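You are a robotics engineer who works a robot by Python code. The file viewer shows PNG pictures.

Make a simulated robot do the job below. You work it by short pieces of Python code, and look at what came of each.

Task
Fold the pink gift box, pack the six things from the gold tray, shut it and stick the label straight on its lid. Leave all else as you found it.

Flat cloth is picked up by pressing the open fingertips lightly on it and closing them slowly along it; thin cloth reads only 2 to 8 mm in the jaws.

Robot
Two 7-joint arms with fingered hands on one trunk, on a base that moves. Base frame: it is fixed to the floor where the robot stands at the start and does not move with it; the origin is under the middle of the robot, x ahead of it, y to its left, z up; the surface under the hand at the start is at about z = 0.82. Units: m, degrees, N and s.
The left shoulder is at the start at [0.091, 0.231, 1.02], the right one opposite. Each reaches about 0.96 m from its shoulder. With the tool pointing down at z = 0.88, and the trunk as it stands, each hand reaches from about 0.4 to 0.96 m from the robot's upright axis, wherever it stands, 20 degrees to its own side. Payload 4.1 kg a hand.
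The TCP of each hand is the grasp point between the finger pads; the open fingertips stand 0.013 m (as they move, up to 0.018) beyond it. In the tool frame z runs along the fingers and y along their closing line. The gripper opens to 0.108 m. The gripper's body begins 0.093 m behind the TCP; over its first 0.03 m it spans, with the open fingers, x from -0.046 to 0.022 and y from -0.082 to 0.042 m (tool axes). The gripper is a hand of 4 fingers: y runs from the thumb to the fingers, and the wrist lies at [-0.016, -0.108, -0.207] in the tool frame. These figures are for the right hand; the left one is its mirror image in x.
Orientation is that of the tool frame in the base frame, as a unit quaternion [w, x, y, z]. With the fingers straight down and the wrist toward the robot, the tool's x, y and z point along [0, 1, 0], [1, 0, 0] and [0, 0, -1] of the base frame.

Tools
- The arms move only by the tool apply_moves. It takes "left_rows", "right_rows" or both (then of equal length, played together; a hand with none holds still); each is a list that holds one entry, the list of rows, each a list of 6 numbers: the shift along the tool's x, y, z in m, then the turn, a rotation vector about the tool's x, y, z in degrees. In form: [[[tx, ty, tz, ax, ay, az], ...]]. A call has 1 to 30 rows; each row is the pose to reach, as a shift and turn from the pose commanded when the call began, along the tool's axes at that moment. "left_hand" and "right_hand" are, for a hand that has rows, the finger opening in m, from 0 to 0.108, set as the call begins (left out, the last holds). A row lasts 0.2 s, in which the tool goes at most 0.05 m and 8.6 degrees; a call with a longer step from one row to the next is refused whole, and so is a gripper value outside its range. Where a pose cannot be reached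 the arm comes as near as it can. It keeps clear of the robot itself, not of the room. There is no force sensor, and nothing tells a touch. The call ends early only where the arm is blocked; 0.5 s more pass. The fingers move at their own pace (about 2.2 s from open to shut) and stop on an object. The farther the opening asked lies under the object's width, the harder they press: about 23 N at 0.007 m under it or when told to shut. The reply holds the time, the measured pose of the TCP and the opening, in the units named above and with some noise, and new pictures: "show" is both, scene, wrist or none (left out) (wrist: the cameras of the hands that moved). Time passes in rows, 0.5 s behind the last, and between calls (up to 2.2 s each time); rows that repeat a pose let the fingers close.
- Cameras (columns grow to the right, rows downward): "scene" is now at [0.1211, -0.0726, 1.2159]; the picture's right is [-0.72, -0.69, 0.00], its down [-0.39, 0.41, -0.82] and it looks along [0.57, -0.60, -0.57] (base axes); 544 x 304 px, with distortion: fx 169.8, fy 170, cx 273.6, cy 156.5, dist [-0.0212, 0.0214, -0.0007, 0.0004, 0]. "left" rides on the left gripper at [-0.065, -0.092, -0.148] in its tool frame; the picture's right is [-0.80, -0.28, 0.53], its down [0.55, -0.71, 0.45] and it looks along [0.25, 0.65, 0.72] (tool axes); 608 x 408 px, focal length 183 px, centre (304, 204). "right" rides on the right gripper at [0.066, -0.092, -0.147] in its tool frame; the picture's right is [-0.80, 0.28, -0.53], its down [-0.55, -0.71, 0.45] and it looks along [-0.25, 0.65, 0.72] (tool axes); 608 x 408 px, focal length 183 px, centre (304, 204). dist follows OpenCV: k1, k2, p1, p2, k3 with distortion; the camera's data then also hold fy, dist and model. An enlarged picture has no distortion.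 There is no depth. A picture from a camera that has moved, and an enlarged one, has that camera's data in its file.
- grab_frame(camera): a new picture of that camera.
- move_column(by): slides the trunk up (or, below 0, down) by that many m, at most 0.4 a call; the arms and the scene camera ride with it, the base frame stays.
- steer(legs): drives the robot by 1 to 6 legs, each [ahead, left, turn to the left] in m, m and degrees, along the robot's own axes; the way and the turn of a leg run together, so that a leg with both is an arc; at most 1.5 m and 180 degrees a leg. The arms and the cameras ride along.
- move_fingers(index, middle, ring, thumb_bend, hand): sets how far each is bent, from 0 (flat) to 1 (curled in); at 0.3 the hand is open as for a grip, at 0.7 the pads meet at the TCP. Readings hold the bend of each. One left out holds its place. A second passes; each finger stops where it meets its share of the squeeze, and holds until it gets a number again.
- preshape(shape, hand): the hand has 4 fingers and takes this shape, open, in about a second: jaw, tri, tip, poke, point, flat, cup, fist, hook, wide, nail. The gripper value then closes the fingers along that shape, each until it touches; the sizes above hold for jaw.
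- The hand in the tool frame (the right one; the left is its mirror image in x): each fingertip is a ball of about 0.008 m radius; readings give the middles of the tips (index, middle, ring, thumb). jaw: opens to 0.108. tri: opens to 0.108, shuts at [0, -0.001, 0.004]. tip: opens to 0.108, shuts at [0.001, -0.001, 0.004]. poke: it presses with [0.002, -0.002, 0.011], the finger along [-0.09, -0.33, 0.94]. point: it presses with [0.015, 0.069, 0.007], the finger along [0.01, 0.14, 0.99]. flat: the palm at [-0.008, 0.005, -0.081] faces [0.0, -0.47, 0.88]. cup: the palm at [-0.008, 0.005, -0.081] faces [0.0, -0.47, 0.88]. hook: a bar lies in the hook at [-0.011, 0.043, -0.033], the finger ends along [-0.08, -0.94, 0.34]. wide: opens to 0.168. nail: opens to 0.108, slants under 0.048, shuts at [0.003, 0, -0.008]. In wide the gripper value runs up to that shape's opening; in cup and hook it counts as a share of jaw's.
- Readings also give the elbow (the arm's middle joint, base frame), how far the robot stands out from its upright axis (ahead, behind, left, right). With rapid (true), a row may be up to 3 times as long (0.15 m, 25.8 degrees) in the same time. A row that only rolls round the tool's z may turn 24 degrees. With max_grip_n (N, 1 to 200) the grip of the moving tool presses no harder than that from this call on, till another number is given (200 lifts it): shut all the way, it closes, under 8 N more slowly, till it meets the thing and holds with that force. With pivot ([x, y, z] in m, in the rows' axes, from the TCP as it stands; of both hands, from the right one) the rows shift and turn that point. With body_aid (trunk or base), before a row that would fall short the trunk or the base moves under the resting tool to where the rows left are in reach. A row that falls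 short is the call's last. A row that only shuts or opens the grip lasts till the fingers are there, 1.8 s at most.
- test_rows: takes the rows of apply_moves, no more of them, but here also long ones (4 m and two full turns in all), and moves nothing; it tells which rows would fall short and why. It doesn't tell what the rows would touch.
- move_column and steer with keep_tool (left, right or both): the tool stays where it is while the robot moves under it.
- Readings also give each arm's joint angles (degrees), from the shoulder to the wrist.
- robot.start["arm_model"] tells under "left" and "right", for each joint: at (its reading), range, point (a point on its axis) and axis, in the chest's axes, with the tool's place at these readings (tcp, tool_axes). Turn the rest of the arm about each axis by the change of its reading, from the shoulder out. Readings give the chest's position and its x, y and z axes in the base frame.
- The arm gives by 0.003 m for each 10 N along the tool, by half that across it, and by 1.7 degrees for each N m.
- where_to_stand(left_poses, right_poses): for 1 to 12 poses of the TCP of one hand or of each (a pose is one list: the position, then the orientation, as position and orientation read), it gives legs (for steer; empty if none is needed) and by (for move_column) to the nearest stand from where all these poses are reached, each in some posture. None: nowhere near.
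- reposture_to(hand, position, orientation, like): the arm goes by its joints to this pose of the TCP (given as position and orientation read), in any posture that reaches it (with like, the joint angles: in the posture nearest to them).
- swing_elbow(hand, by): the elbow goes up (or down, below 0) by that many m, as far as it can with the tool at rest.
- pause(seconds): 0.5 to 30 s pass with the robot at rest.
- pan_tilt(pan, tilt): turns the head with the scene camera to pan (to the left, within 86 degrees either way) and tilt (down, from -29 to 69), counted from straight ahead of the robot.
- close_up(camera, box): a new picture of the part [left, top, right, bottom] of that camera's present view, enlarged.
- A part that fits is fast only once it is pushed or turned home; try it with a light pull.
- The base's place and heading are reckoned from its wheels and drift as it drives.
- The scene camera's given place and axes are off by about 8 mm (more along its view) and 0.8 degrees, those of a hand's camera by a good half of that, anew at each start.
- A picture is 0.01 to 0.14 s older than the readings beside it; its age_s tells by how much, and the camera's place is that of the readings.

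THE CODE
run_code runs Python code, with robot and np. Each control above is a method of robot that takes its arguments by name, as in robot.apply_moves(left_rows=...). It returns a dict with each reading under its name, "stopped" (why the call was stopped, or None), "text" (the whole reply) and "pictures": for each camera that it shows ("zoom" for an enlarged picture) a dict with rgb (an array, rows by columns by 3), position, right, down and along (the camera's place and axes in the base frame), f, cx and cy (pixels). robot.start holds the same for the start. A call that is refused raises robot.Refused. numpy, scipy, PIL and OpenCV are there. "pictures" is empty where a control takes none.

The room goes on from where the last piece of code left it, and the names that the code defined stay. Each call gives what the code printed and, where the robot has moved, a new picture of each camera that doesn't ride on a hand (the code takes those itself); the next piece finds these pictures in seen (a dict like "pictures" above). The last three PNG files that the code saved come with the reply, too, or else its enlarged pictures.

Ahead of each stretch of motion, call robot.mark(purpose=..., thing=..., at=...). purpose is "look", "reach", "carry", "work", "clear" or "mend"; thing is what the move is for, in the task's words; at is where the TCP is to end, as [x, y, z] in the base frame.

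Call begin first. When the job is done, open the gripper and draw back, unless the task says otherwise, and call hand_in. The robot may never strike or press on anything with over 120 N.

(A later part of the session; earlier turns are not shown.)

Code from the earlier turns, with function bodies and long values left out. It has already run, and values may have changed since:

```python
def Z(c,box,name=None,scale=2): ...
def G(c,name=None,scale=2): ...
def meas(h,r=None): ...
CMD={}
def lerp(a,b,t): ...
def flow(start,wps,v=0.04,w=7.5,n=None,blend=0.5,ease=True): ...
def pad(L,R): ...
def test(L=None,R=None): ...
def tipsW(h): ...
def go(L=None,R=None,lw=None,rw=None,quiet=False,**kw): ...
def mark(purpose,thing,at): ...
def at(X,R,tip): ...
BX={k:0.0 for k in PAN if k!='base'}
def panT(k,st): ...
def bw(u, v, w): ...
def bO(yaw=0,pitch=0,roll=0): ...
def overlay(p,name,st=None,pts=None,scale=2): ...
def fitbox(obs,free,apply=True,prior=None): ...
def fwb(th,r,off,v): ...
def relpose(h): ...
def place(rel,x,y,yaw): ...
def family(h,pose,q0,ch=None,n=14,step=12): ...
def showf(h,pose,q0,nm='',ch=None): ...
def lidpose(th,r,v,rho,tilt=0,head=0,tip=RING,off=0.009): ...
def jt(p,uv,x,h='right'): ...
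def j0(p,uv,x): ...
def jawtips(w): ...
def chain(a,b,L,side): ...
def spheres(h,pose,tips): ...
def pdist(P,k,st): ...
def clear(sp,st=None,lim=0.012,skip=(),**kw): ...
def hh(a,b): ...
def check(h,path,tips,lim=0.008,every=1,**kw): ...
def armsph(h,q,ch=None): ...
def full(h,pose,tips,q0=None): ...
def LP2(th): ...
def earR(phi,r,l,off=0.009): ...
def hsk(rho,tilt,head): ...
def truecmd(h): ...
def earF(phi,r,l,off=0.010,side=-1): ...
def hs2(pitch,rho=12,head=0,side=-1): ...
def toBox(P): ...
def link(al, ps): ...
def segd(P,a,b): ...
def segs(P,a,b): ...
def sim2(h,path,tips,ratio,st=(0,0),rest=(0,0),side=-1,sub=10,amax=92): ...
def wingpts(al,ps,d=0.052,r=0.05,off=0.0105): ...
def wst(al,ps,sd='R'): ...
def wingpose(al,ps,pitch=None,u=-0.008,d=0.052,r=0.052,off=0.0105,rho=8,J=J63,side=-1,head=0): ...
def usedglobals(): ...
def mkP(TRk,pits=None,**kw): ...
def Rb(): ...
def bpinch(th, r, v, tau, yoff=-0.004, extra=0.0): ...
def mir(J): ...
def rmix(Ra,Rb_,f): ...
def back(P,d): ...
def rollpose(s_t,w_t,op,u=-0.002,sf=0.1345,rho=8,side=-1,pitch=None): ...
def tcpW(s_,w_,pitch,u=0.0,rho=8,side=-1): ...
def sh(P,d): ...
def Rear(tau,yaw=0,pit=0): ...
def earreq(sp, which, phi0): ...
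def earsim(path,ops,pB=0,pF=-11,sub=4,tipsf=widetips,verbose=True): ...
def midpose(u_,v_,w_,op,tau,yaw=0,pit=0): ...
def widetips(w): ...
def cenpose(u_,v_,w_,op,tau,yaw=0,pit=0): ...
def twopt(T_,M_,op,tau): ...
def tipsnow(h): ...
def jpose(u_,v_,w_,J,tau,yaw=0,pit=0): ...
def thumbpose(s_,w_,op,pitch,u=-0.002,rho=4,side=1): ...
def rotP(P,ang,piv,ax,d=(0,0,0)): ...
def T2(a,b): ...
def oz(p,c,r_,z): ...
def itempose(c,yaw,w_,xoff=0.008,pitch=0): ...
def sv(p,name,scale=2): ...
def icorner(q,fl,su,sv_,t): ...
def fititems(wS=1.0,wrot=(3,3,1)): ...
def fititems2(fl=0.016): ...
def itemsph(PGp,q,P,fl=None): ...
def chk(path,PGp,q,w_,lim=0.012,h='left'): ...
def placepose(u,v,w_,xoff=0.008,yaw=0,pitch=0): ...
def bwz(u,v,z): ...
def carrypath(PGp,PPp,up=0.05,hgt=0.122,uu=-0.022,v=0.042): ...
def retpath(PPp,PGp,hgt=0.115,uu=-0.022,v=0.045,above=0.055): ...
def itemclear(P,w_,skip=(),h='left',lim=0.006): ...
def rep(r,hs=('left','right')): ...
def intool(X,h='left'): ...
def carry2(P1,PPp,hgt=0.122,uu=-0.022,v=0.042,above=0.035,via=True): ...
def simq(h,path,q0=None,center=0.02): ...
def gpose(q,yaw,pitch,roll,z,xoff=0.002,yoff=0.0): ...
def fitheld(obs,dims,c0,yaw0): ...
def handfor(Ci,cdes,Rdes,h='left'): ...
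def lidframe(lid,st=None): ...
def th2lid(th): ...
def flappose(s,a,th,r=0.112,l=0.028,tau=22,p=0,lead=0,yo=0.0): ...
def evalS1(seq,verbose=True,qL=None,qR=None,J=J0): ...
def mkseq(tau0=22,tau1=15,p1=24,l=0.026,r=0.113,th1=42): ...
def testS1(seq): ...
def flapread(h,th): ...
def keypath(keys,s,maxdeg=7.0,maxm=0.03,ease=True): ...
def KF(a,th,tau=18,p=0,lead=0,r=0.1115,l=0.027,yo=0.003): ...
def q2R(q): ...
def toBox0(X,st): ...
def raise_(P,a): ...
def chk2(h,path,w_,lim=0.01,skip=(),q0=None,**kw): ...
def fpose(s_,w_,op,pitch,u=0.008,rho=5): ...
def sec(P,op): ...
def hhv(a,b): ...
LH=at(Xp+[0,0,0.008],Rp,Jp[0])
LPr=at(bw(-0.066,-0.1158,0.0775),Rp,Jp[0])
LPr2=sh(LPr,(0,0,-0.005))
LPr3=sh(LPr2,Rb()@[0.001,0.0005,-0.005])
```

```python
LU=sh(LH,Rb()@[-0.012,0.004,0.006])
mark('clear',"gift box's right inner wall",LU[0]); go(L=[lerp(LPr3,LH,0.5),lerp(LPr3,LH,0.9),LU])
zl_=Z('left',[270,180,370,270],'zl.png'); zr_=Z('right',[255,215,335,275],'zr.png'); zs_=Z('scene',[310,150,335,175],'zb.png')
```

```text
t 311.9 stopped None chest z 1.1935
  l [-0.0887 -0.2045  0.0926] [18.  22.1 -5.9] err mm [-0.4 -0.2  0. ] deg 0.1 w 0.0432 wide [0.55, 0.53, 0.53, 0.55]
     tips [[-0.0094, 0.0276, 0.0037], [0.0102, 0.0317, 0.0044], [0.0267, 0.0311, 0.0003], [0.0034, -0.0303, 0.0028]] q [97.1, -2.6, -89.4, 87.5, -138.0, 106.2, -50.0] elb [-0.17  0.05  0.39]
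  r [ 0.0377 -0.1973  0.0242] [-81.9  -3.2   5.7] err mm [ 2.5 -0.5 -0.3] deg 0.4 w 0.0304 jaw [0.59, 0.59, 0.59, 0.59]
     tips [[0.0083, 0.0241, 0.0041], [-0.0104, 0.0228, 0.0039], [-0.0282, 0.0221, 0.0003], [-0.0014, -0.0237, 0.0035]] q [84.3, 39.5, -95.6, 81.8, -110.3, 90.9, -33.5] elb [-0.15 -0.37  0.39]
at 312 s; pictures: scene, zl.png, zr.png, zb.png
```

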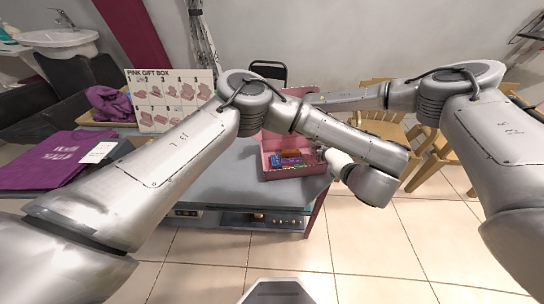

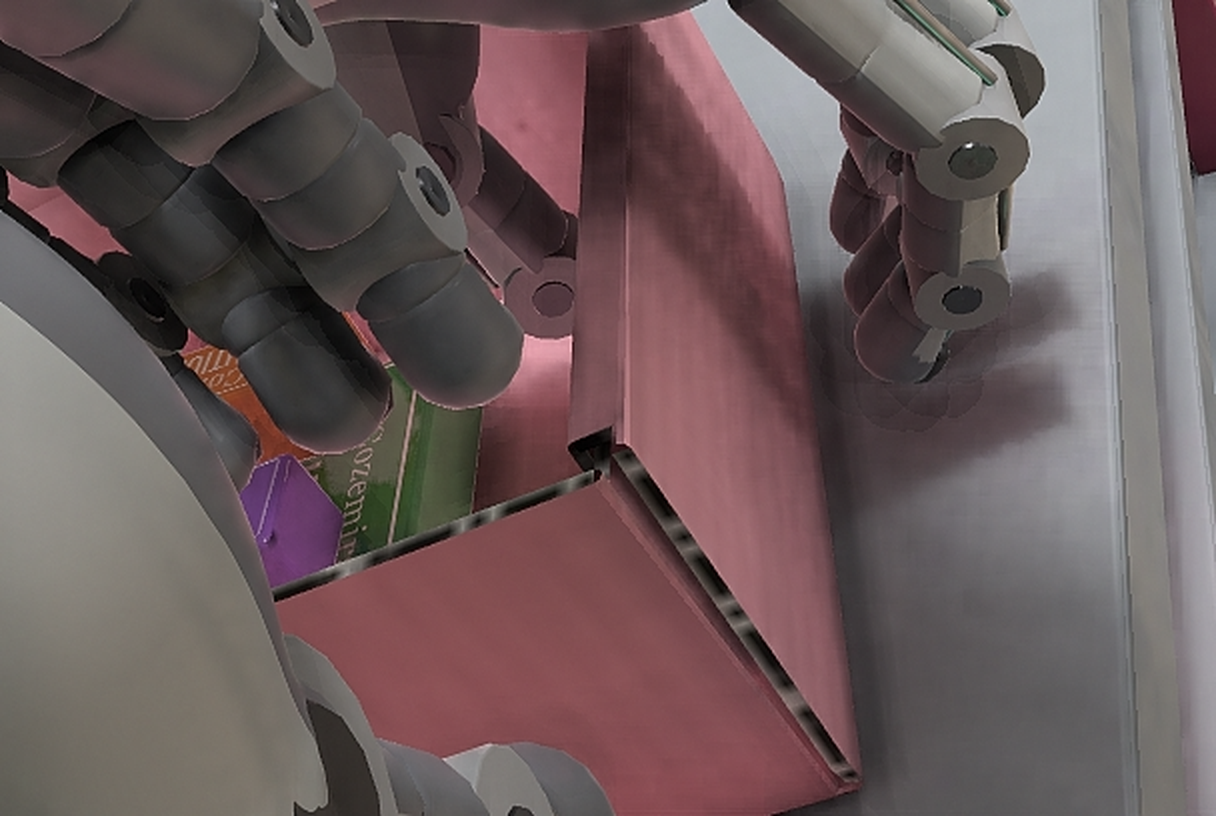

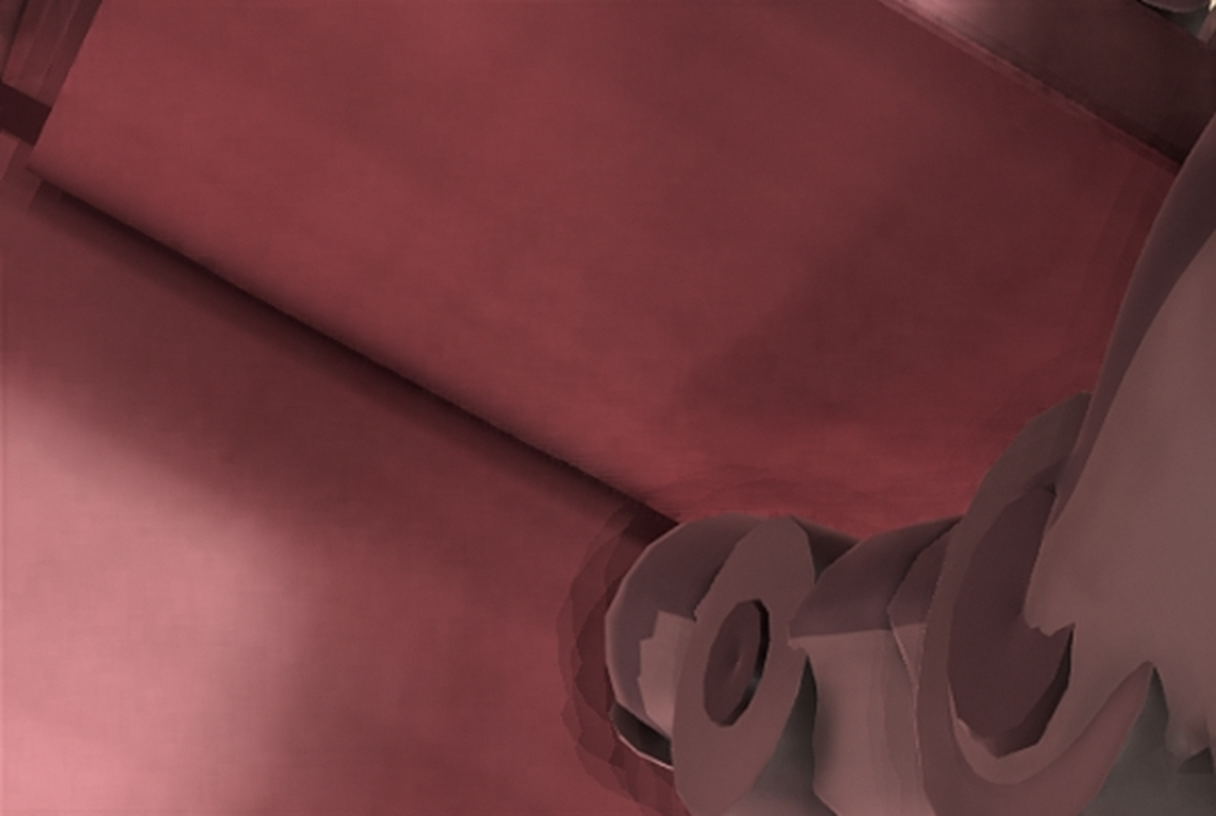

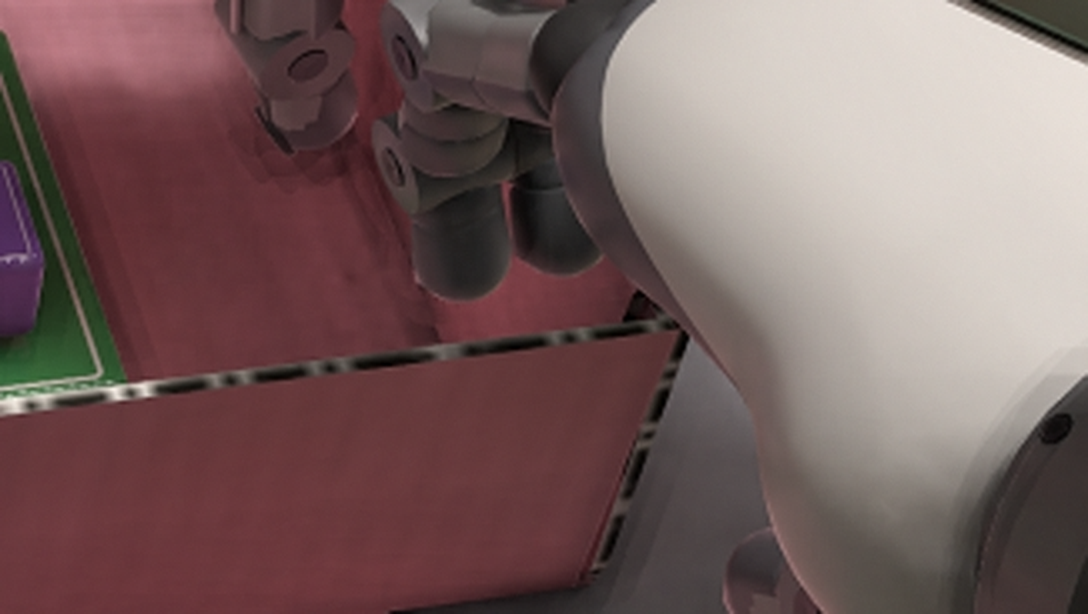

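```python
BX.update(tR=90,iR=90); BX['y']+=0.002
J3=mir(jawtips(0.03))
def lpress(w_,s_=0.117,u=-0.008): return at(bw(u,s_,w_),hs2(6,7,0,1),J3[1])
LH2=lpress(0.098)
pL=flow(CMD['left'],[(bwz(-0.135,-0.08,0.125),bO(20,18,-8)),(bwz(-0.10,0.05,0.135),bO(55,10,-10)),sh(LH2,Rb()@[-0.02,0,0.018]),LH2],v=0.04)
thn=180-BX['B']-BX['lid']
KW=dict(tau=18,r=0.113,l=0.027,yo=0.002,p=6)
FRh=back(flappose(-1,57,thn,**KW),0.06)
R0_=CMD['right']
pR=[R0_]*3+flow(R0_,[sh(R0_,Rb()@[-0.008,0,0.08]),(bwz(0.0,-0.17,0.2),rmix(R0_[1],FRh[1],0.6)),sh(FRh,Rb()@[-0.01,-0.035,0.0])],v=0.04)
pL,pR=pad(pL,pR); print(len(pL))
a=chk2('left',pL,0.035,lim=0.012); b=chk2('right',pR,0.03,lim=0.008); print([hh(x,y) for x,y in zip(a,b)]); t=test(L=pL,R=pR)
```

```text
13
  q end [ 93.  16. -92.  65. -98. 113. -15.]
   r 0 [ 0.015 -0.122  0.024] iR~t3(out)8 
   r 1 [ 0.015 -0.122  0.024] iR~t3(out)8 
   r 2 [ 0.015 -0.122  0.024] iR~t3(out)8 
   r 3 [ 0.013 -0.122  0.046] iR~t3(out)8 
   r 4 [ 0.009 -0.124  0.085] iR~t3(out)8 
  q end [  96.   63.  -86.   89. -103.   78.  -79.]
['i6/palm 33', 'i4/flange 37', 'i5/flange 34', 'i1/w0 40', 'palm/w0 51', 'fa1/w0 43', 'w3/w0 11', 'w3/w0 6', 'w3/flange 37', 'w3/flange 63', 'w3/cam 75', 'w3/cam 78', 'w3/cam 84']
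every row is in reach
left fingertips at the last pose, as now bent (base frame): [[0.552, -0.537, 0.921], [0.534, -0.534, 0.919], [0.516, -0.534, 0.921], [0.54, -0.595, 0.914]]
right fingertips at the last pose, as now bent (base frame): [[0.617, -0.855, 1.062], [0.601, -0.864, 1.057], [0.585, -0.874, 1.057], [0.583, -0.821, 1.068]]
at 312 s; pictures: scene
```

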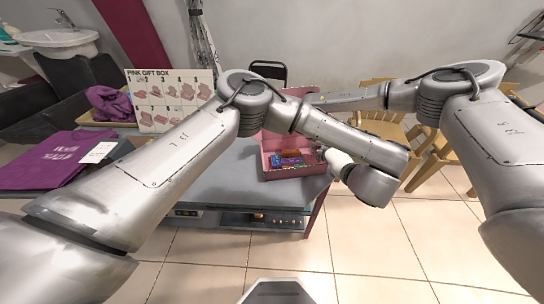

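```python
def lpress(w_,s_=0.117,u=-0.008): return at(bw(u,s_,w_),hs2(0,7,0,1),J3[1])
LH2=lpress(0.098)
pL=flow(CMD['left'],[(bwz(-0.14,-0.08,0.125),bO(12,15,-8)),(bwz(-0.12,0.07,0.135),bO(42,5,-12)),sh(LH2,Rb()@[-0.02,0.005,0.018]),LH2],v=0.04)
pR=[R0_]*1+flow(R0_,[sh(R0_,Rb()@[-0.004,0,0.075]),(bwz(0.0,-0.19,0.18),rmix(hs2(-15,8,0,-1),FRh[1],0.6)),sh(FRh,Rb()@[-0.01,-0.035,0.0])],v=0.04)
pL,pR=pad(pL,pR); print(len(pL))
a=chk2('left',pL,0.035,lim=0.012); b=chk2('right',pR,0.03,lim=0.006); ds=[hhv(x,y) for x,y in zip(a,b)]; print(np.round(ds,3)); t=test(L=pL,R=pR)
if min(ds)>0.02 and 'short' not in t['text']:
    mark('mend',"gift box's left inner wall",LH2[0]); go(L=pL,R=pR,lw=0.03)
    pl1=G('left'); overlay(pl1,'lo.png',pts=tipsW('left')); zl_=Z('left',[215,225,375,345],'zl.png'); zb=Z('scene',[235,75,365,195]); overlay(zb,'zbo.png')
```

```text
14
  q end [  89.   20.  -84.   70. -102.  113.  -14.]
  q end [  96.   63.  -86.   89. -103.   78.  -79.]
[0.034 0.042 0.055 0.08  0.082 0.074 0.086 0.096 0.1   0.101 0.095 0.085 0.085 0.088]
every row is in reach
left fingertips at the last pose, as now bent (base frame): [[0.552, -0.537, 0.92], [0.534, -0.534, 0.918], [0.516, -0.533, 0.92], [0.539, -0.595, 0.92]]
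right fingertips at the last pose, as now bent (base frame): [[0.617, -0.855, 1.062], [0.601, -0.864, 1.057], [0.585, -0.874, 1.057], [0.583, -0.821, 1.068]]
t 315.9 stopped None chest z 1.1916
  l [-0.0075  0.0172  0.1041] [97.8  0.2 -6.9] err mm [0.8 1.  0.9] deg 0.3 w 0.0282 wide [0.59, 0.58, 0.59, 0.6]
     tips [[-0.0082, 0.0225, 0.0038], [0.0101, 0.0228, 0.0051], [0.0273, 0.0225, 0.0004], [0.0012, -0.0227, 0.0028]] q [99.2, 19.8, -101.1, 71.2, -87.0, 101.4, -13.2] elb [-0.14  0.19  0.45]
  r [ 0.0918 -0.2471  0.2474] [-49.7  -9.4  12.9] err mm [ 3.7  0.1 -0.2] deg 0.2 w 0.0304 jaw [0.59, 0.59, 0.59, 0.59]
     tips [[0.0083, 0.0241, 0.0041], [-0.0104, 0.0228, 0.0039], [-0.0282, 0.0221, 0.0003], [-0.001, -0.0228, 0.0024]] q [96.2, 63.6, -85.5, 89.2, -102.8, 77.9, -78.8] elb [-0.23 -0.48  0.5 ]
at 316 s; pictures: scene, lo.png, zl.png, zbo.png
```

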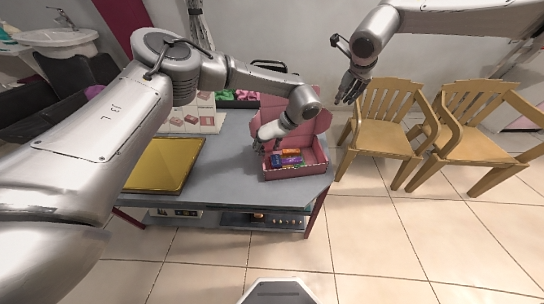

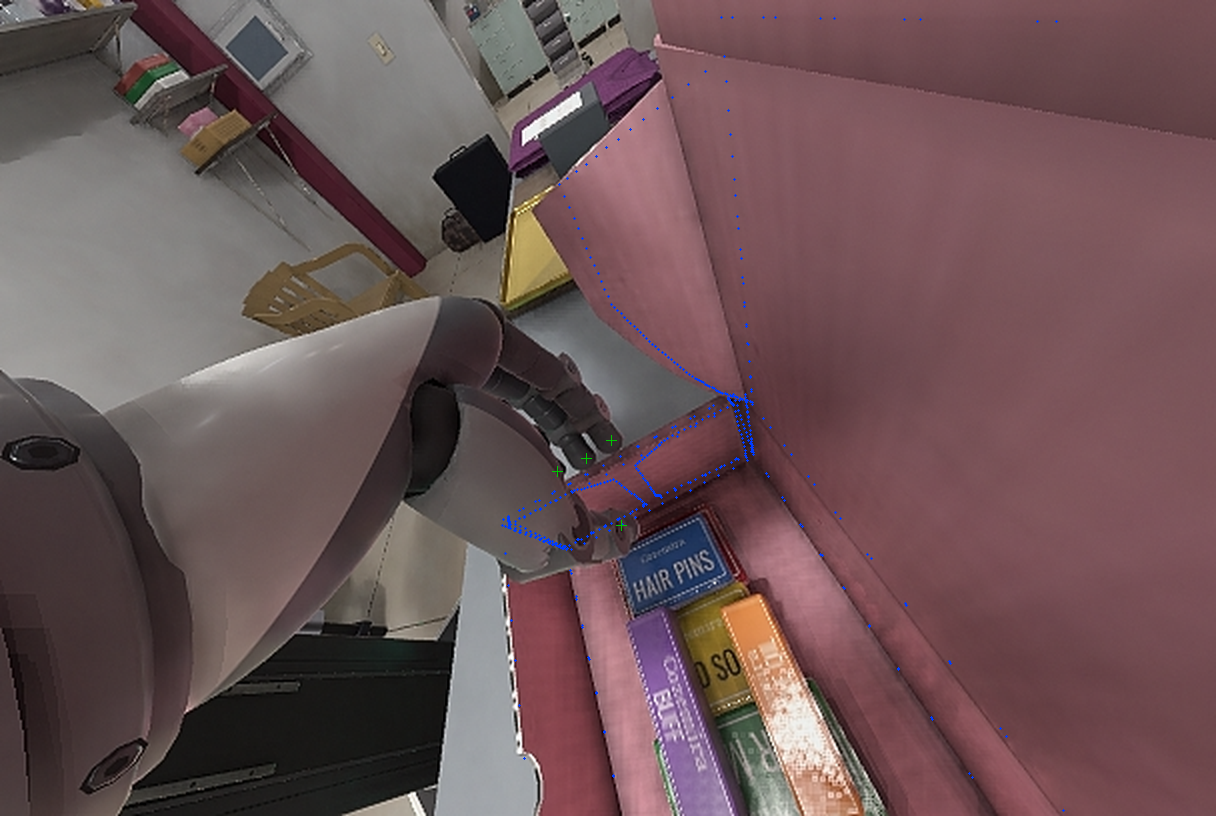

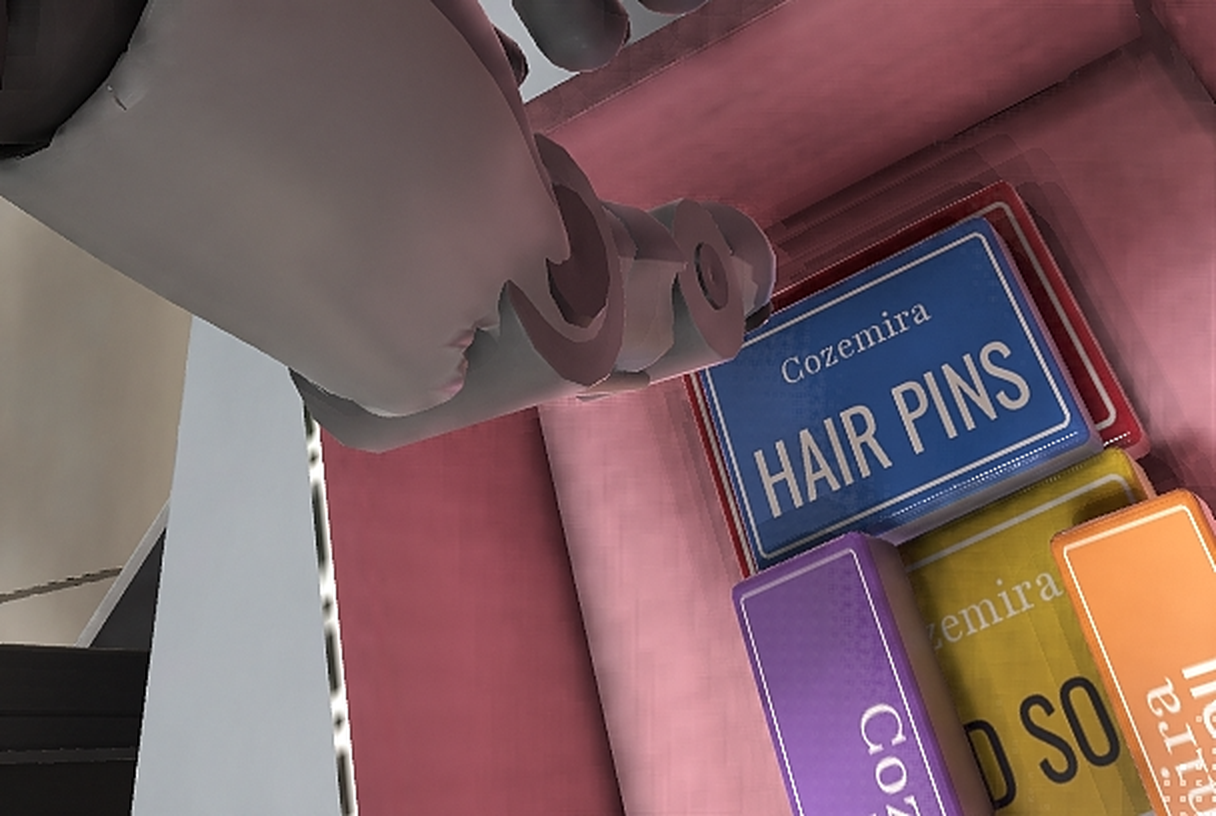

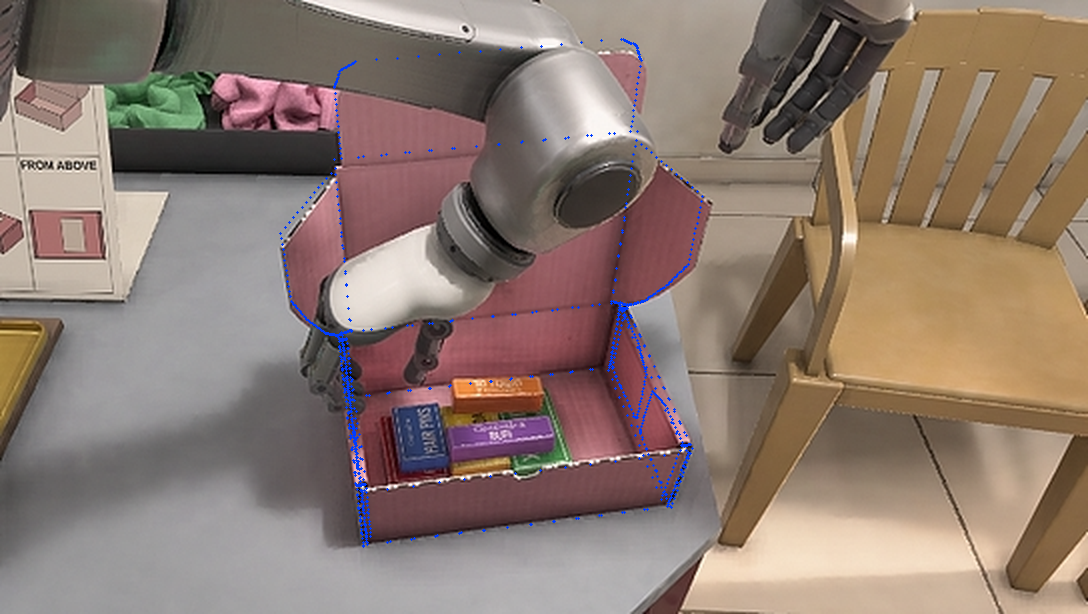

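```python
zt=Z('left',[325,220,385,265],'zl.png'); pr1=G('right','r.png')
obs=[(pl1,'lid',0.308,0.113,656,42),(pl1,'dL',0.2796,0.177,534,207),(pl1,'lid',0.153,0.113,748,402),(zb,'lid',0.308,0.113,335,166),(zb,'dL',0.2796,0.177,282,247),(zb,'dR',0.2796,-0.177,711,202),(zb,'F',-0.1525,0.121,361,489),(zb,'F',-0.1525,-0.121,688,447),(zb,'F',-0.0795,-0.121,671,503),(zb,'F',-0.0795,0.121,365,543),(zb,'lid',0.153,-0.113,614,303)]
st=fitbox(obs,['x','y','yaw','lid','dL','dR','F','B'])
sp,q,e=full('left',meas('left'),J3); print(clear(sp,lim=0.025)); print(clear(spheres('left',lpress(0.07),J3),lim=0.02,skip=('sL','tL','iL','eFL','eBL')))
```

```text
{'x': np.float64(0.0054), 'y': np.float64(-0.0776), 'yaw': np.float64(8.3), 'lid': np.float64(0.6), 'dL': np.float64(47.4), 'dR': np.float64(50.5), 'F': np.float64(88.6), 'B': np.float64(87.6)} res mm [2.8 1.2 1.9 1.6 0.5 1.1 0.9 0.4 3.3 2.1 2.4]
tuck~cam(in)15 eFL~r8(in)22 sL~m8(in)15 tL~m8(out)13 iL~m8(in)14
lid~cam(in)14 tuck~cam(in)14
at 316 s; pictures: zl.png, r.png
```

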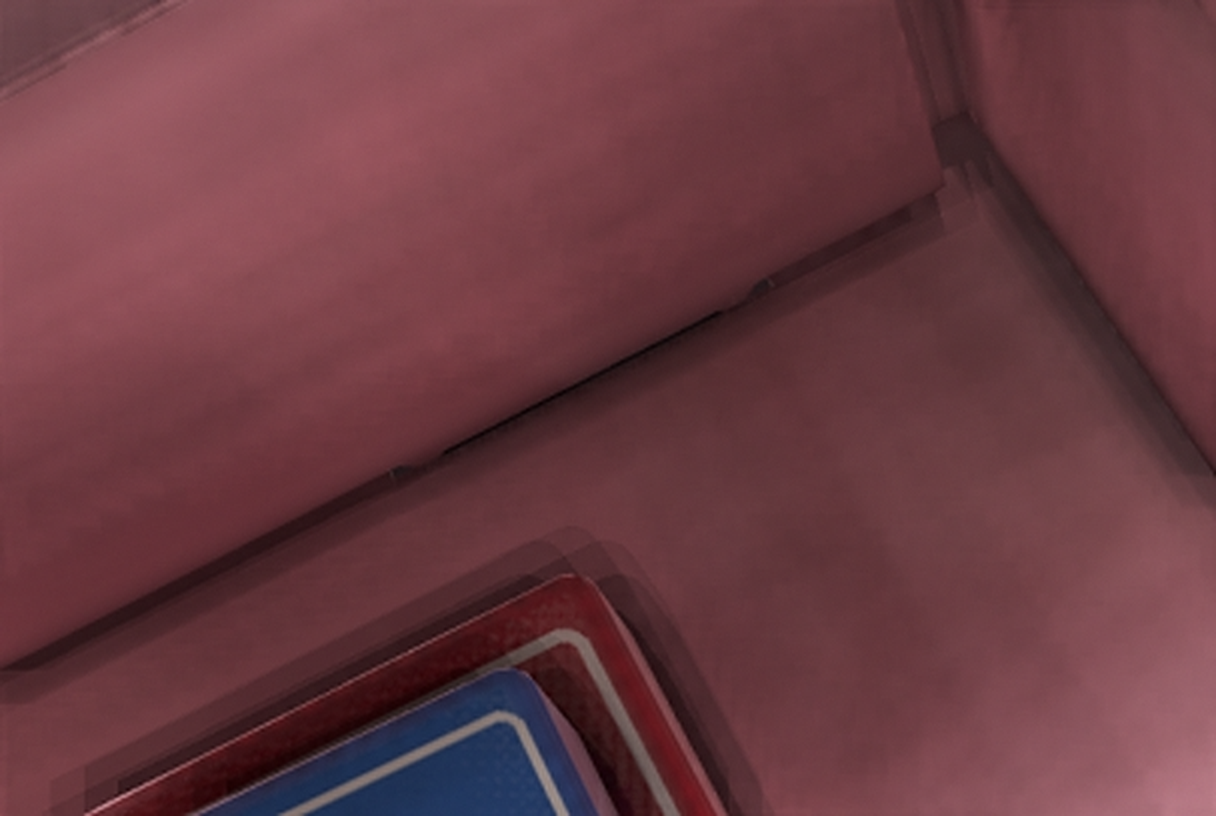

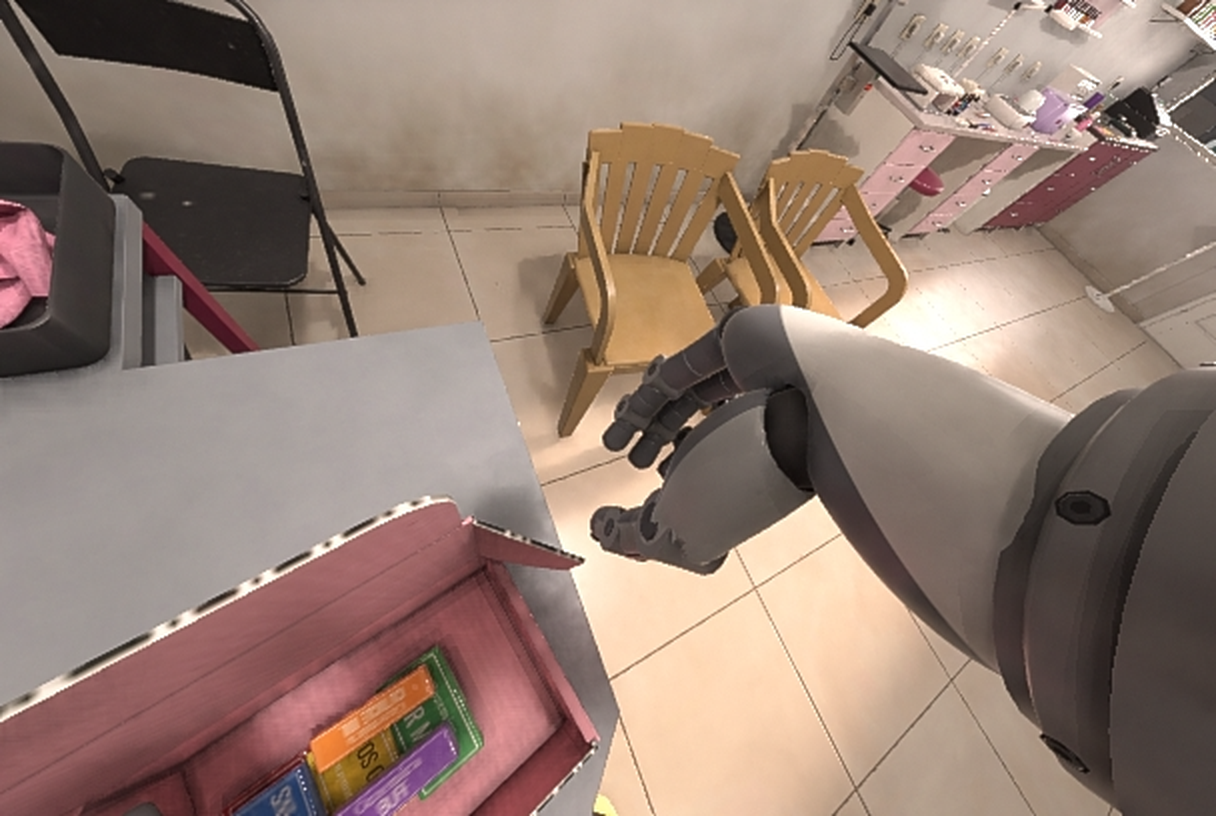

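```python
print([np.round(toBox(oz(zl_,*c,0.078)),4) for c in ((545,135),(785,2),(527,104),(705,8))]); print(np.round([toBox(t) for t in tipsW('left')],4))
LPs=lpress(0.0725,s_=0.1165)
go(L=[lerp(CMD['left'],LPs,0.45),lerp(CMD['left'],LPs,0.7),lerp(CMD['left'],LPs,0.9),LPs])
print(np.round([toBox(t) for t in tipsW('left')],4))
zt=Z('left',[310,220,400,288],'zl.png')
```

```text
[array([-0.0299,  0.1179,  0.078 ]), array([0.019 , 0.1183, 0.078 ]), array([-0.0318,  0.1255,  0.078 ]), array([0.0055, 0.1251, 0.078 ])]
[[ 0.0098  0.1181  0.1014]
 [-0.0082  0.1186  0.0979]
 [-0.0259  0.1184  0.1005]
 [-0.0001  0.073   0.1011]]
t 317.2 stopped None chest z 1.1924
  l [-0.0071  0.0153  0.0856] [98.4  0.7 -6.8] err mm [-0.1 -0.3  7.9] deg 0.8 w 0.0293 wide [0.61, 0.62, 0.6, 0.6]
     tips [[-0.0086, 0.0209, 0.0042], [0.0105, 0.0198, 0.0017], [0.0272, 0.0222, -0.0001], [0.0012, -0.0227, 0.0028]] q [97.5, 18.3, -101.9, 69.0, -87.6, 100.8, -13.4] elb [-0.13  0.18  0.43]
  r [ 0.0902 -0.2479  0.2474] [-49.7  -9.4  12.9] err mm [ 2.1 -0.7 -0.2] deg 0.2 w 0.0304 jaw [0.59, 0.59, 0.59, 0.59]
     tips [[0.0083, 0.0241, 0.0041], [-0.0104, 0.0228, 0.0039], [-0.0282, 0.0221, 0.0003], [-0.001, -0.0228, 0.0024]] q [96.1, 63.5, -85.6, 88.9, -102.8, 77.8, -78.9] elb [-0.23 -0.48  0.5 ]
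[[ 0.0101  0.1146  0.0827]
 [-0.0091  0.1135  0.0829]
 [-0.0259  0.1159  0.0828]
 [ 0.0003  0.071   0.0824]]
at 317 s; pictures: scene, zl.png
```

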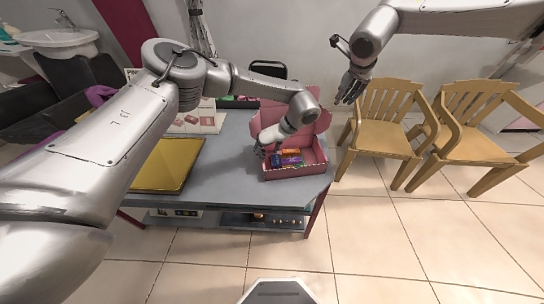

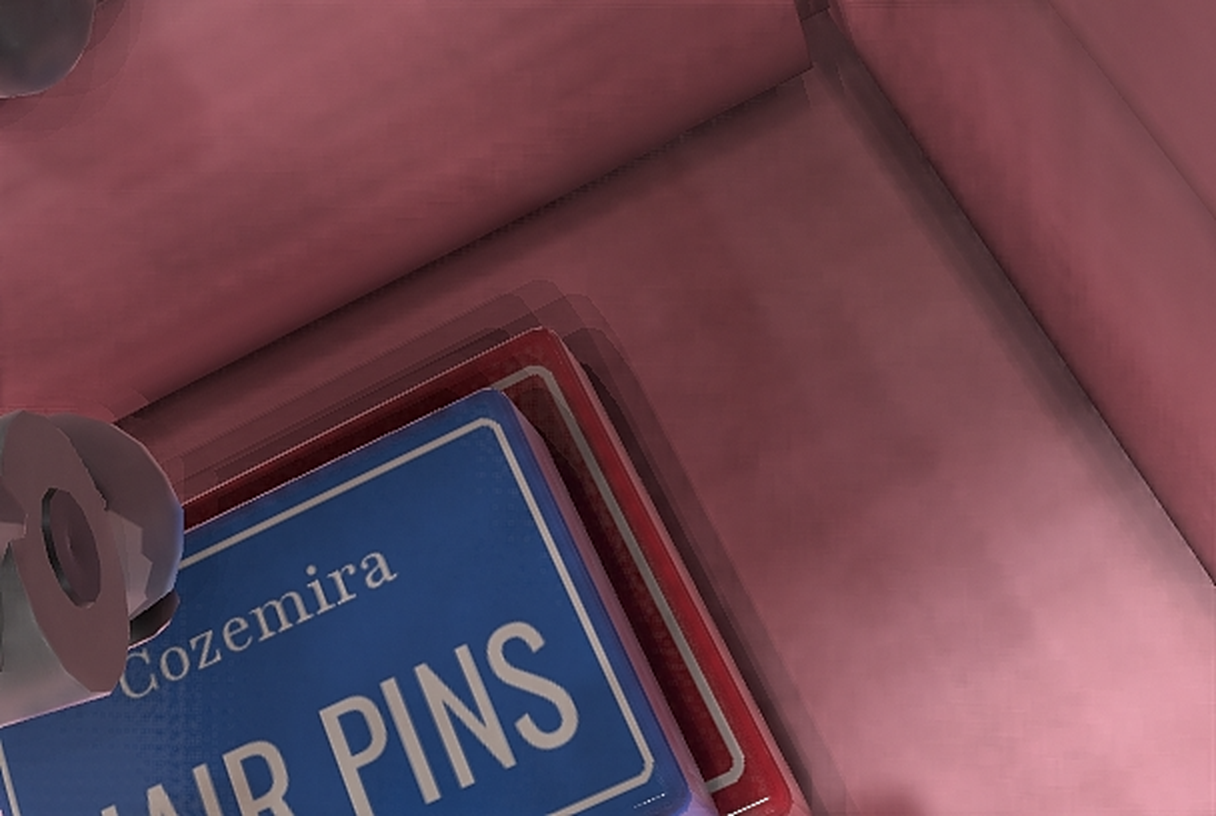

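```python
LU=lpress(0.104,s_=0.119,u=-0.012)
mark('clear',"gift box's left inner wall",LU[0]); go(L=[lerp(LPs,LU,0.35),lerp(LPs,LU,0.7),LU])
zt=Z('left',[325,215,395,268],'zl.png'); zr_=Z('right',[225,270,310,400],'zr.png'); zb=Z('scene',[235,75,365,195]); overlay(zb,'zbo.png')
```

```text
t 318.3 stopped None chest z 1.1924
  l [-0.0109  0.0177  0.1096] [98.3 -0.1 -7. ] err mm [0.4 0.2 0.4] deg 0.1 w 0.0281 wide [0.58, 0.58, 0.59, 0.6]
     tips [[-0.0084, 0.0232, 0.0046], [0.0091, 0.0229, 0.005], [0.0276, 0.0234, -0.0002], [0.0012, -0.0227, 0.0028]] q [99.5, 20.6, -100.7, 72.3, -86.5, 101.8, -12.5] elb [-0.14  0.2   0.45]
  r [ 0.0902 -0.2478  0.2459] [-49.9  -9.5  12.9] err mm [ 2.  -0.6 -1.7] deg 0.2 w 0.0304 jaw [0.59, 0.59, 0.59, 0.59]
     tips [[0.0083, 0.0241, 0.0041], [-0.0104, 0.0228, 0.0039], [-0.0282, 0.0221, 0.0003], [-0.001, -0.0228, 0.0024]] q [96.2, 63.6, -85.5, 89.1, -102.8, 77.9, -78.8] elb [-0.23 -0.48  0.5 ]
at 318 s; pictures: scene, zl.png, zr.png, zbo.png
```

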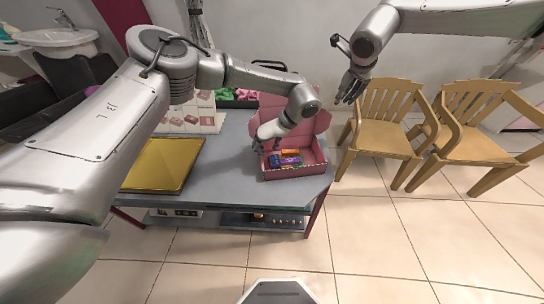

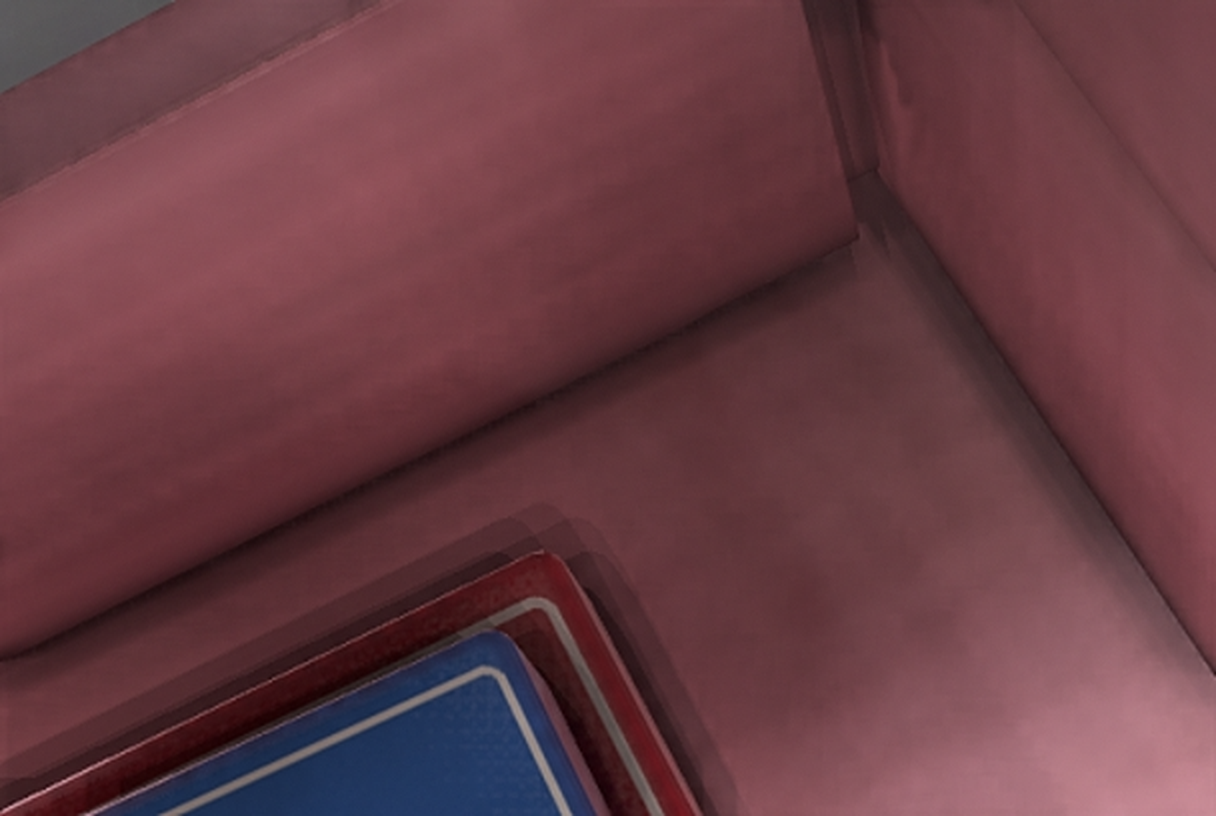

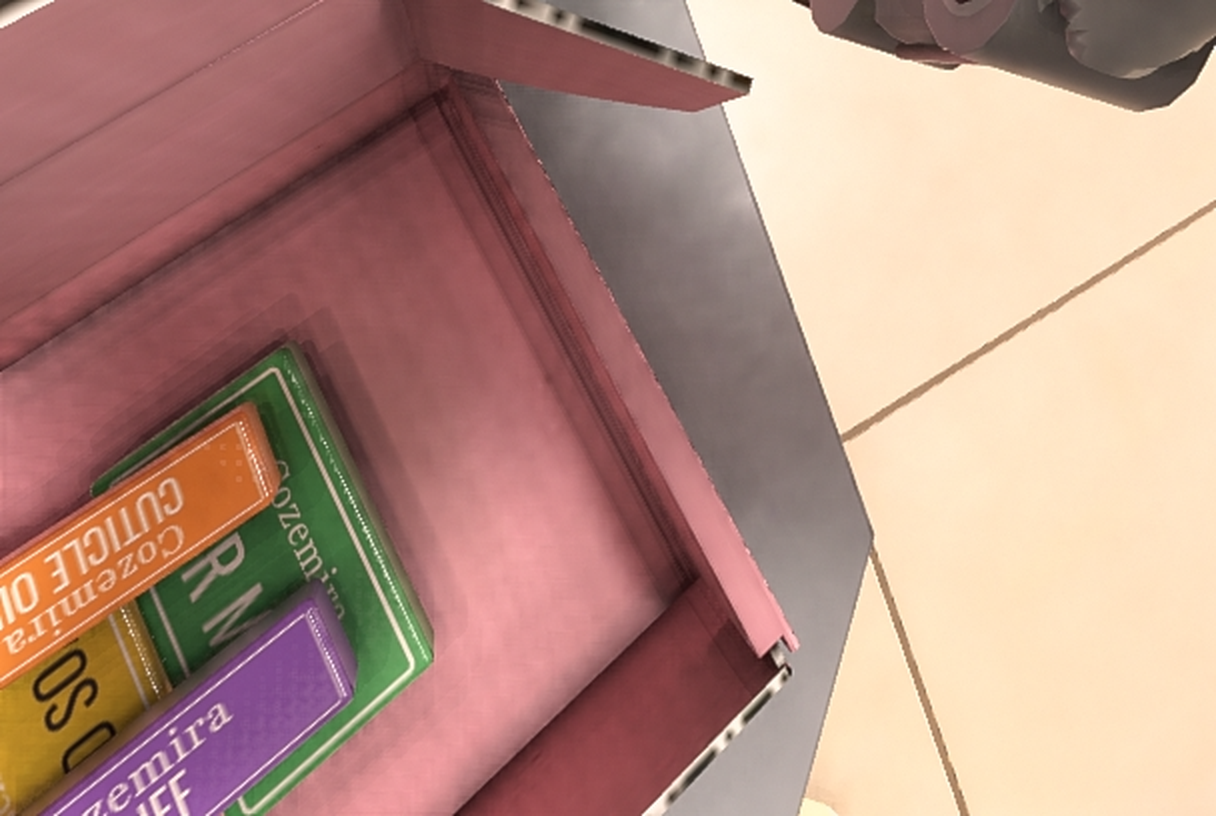

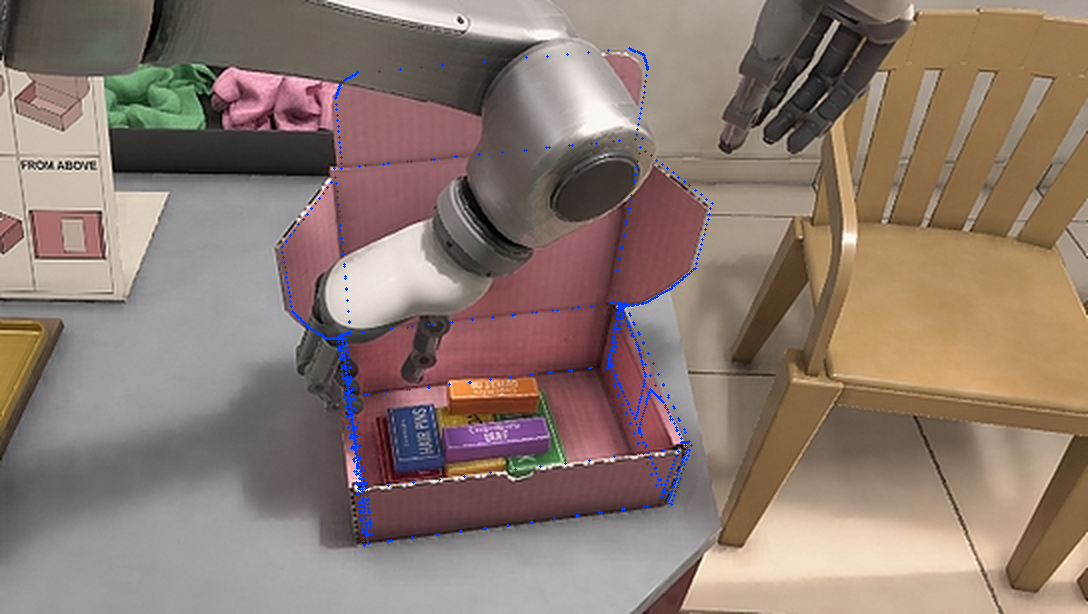

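```python
pl1=G('left','l.png'); pr1=G('right','r.png'); zb=Z('scene',[235,75,365,195],'zb.png')
```

```text
at 318 s; pictures: l.png, r.png, zb.png
```

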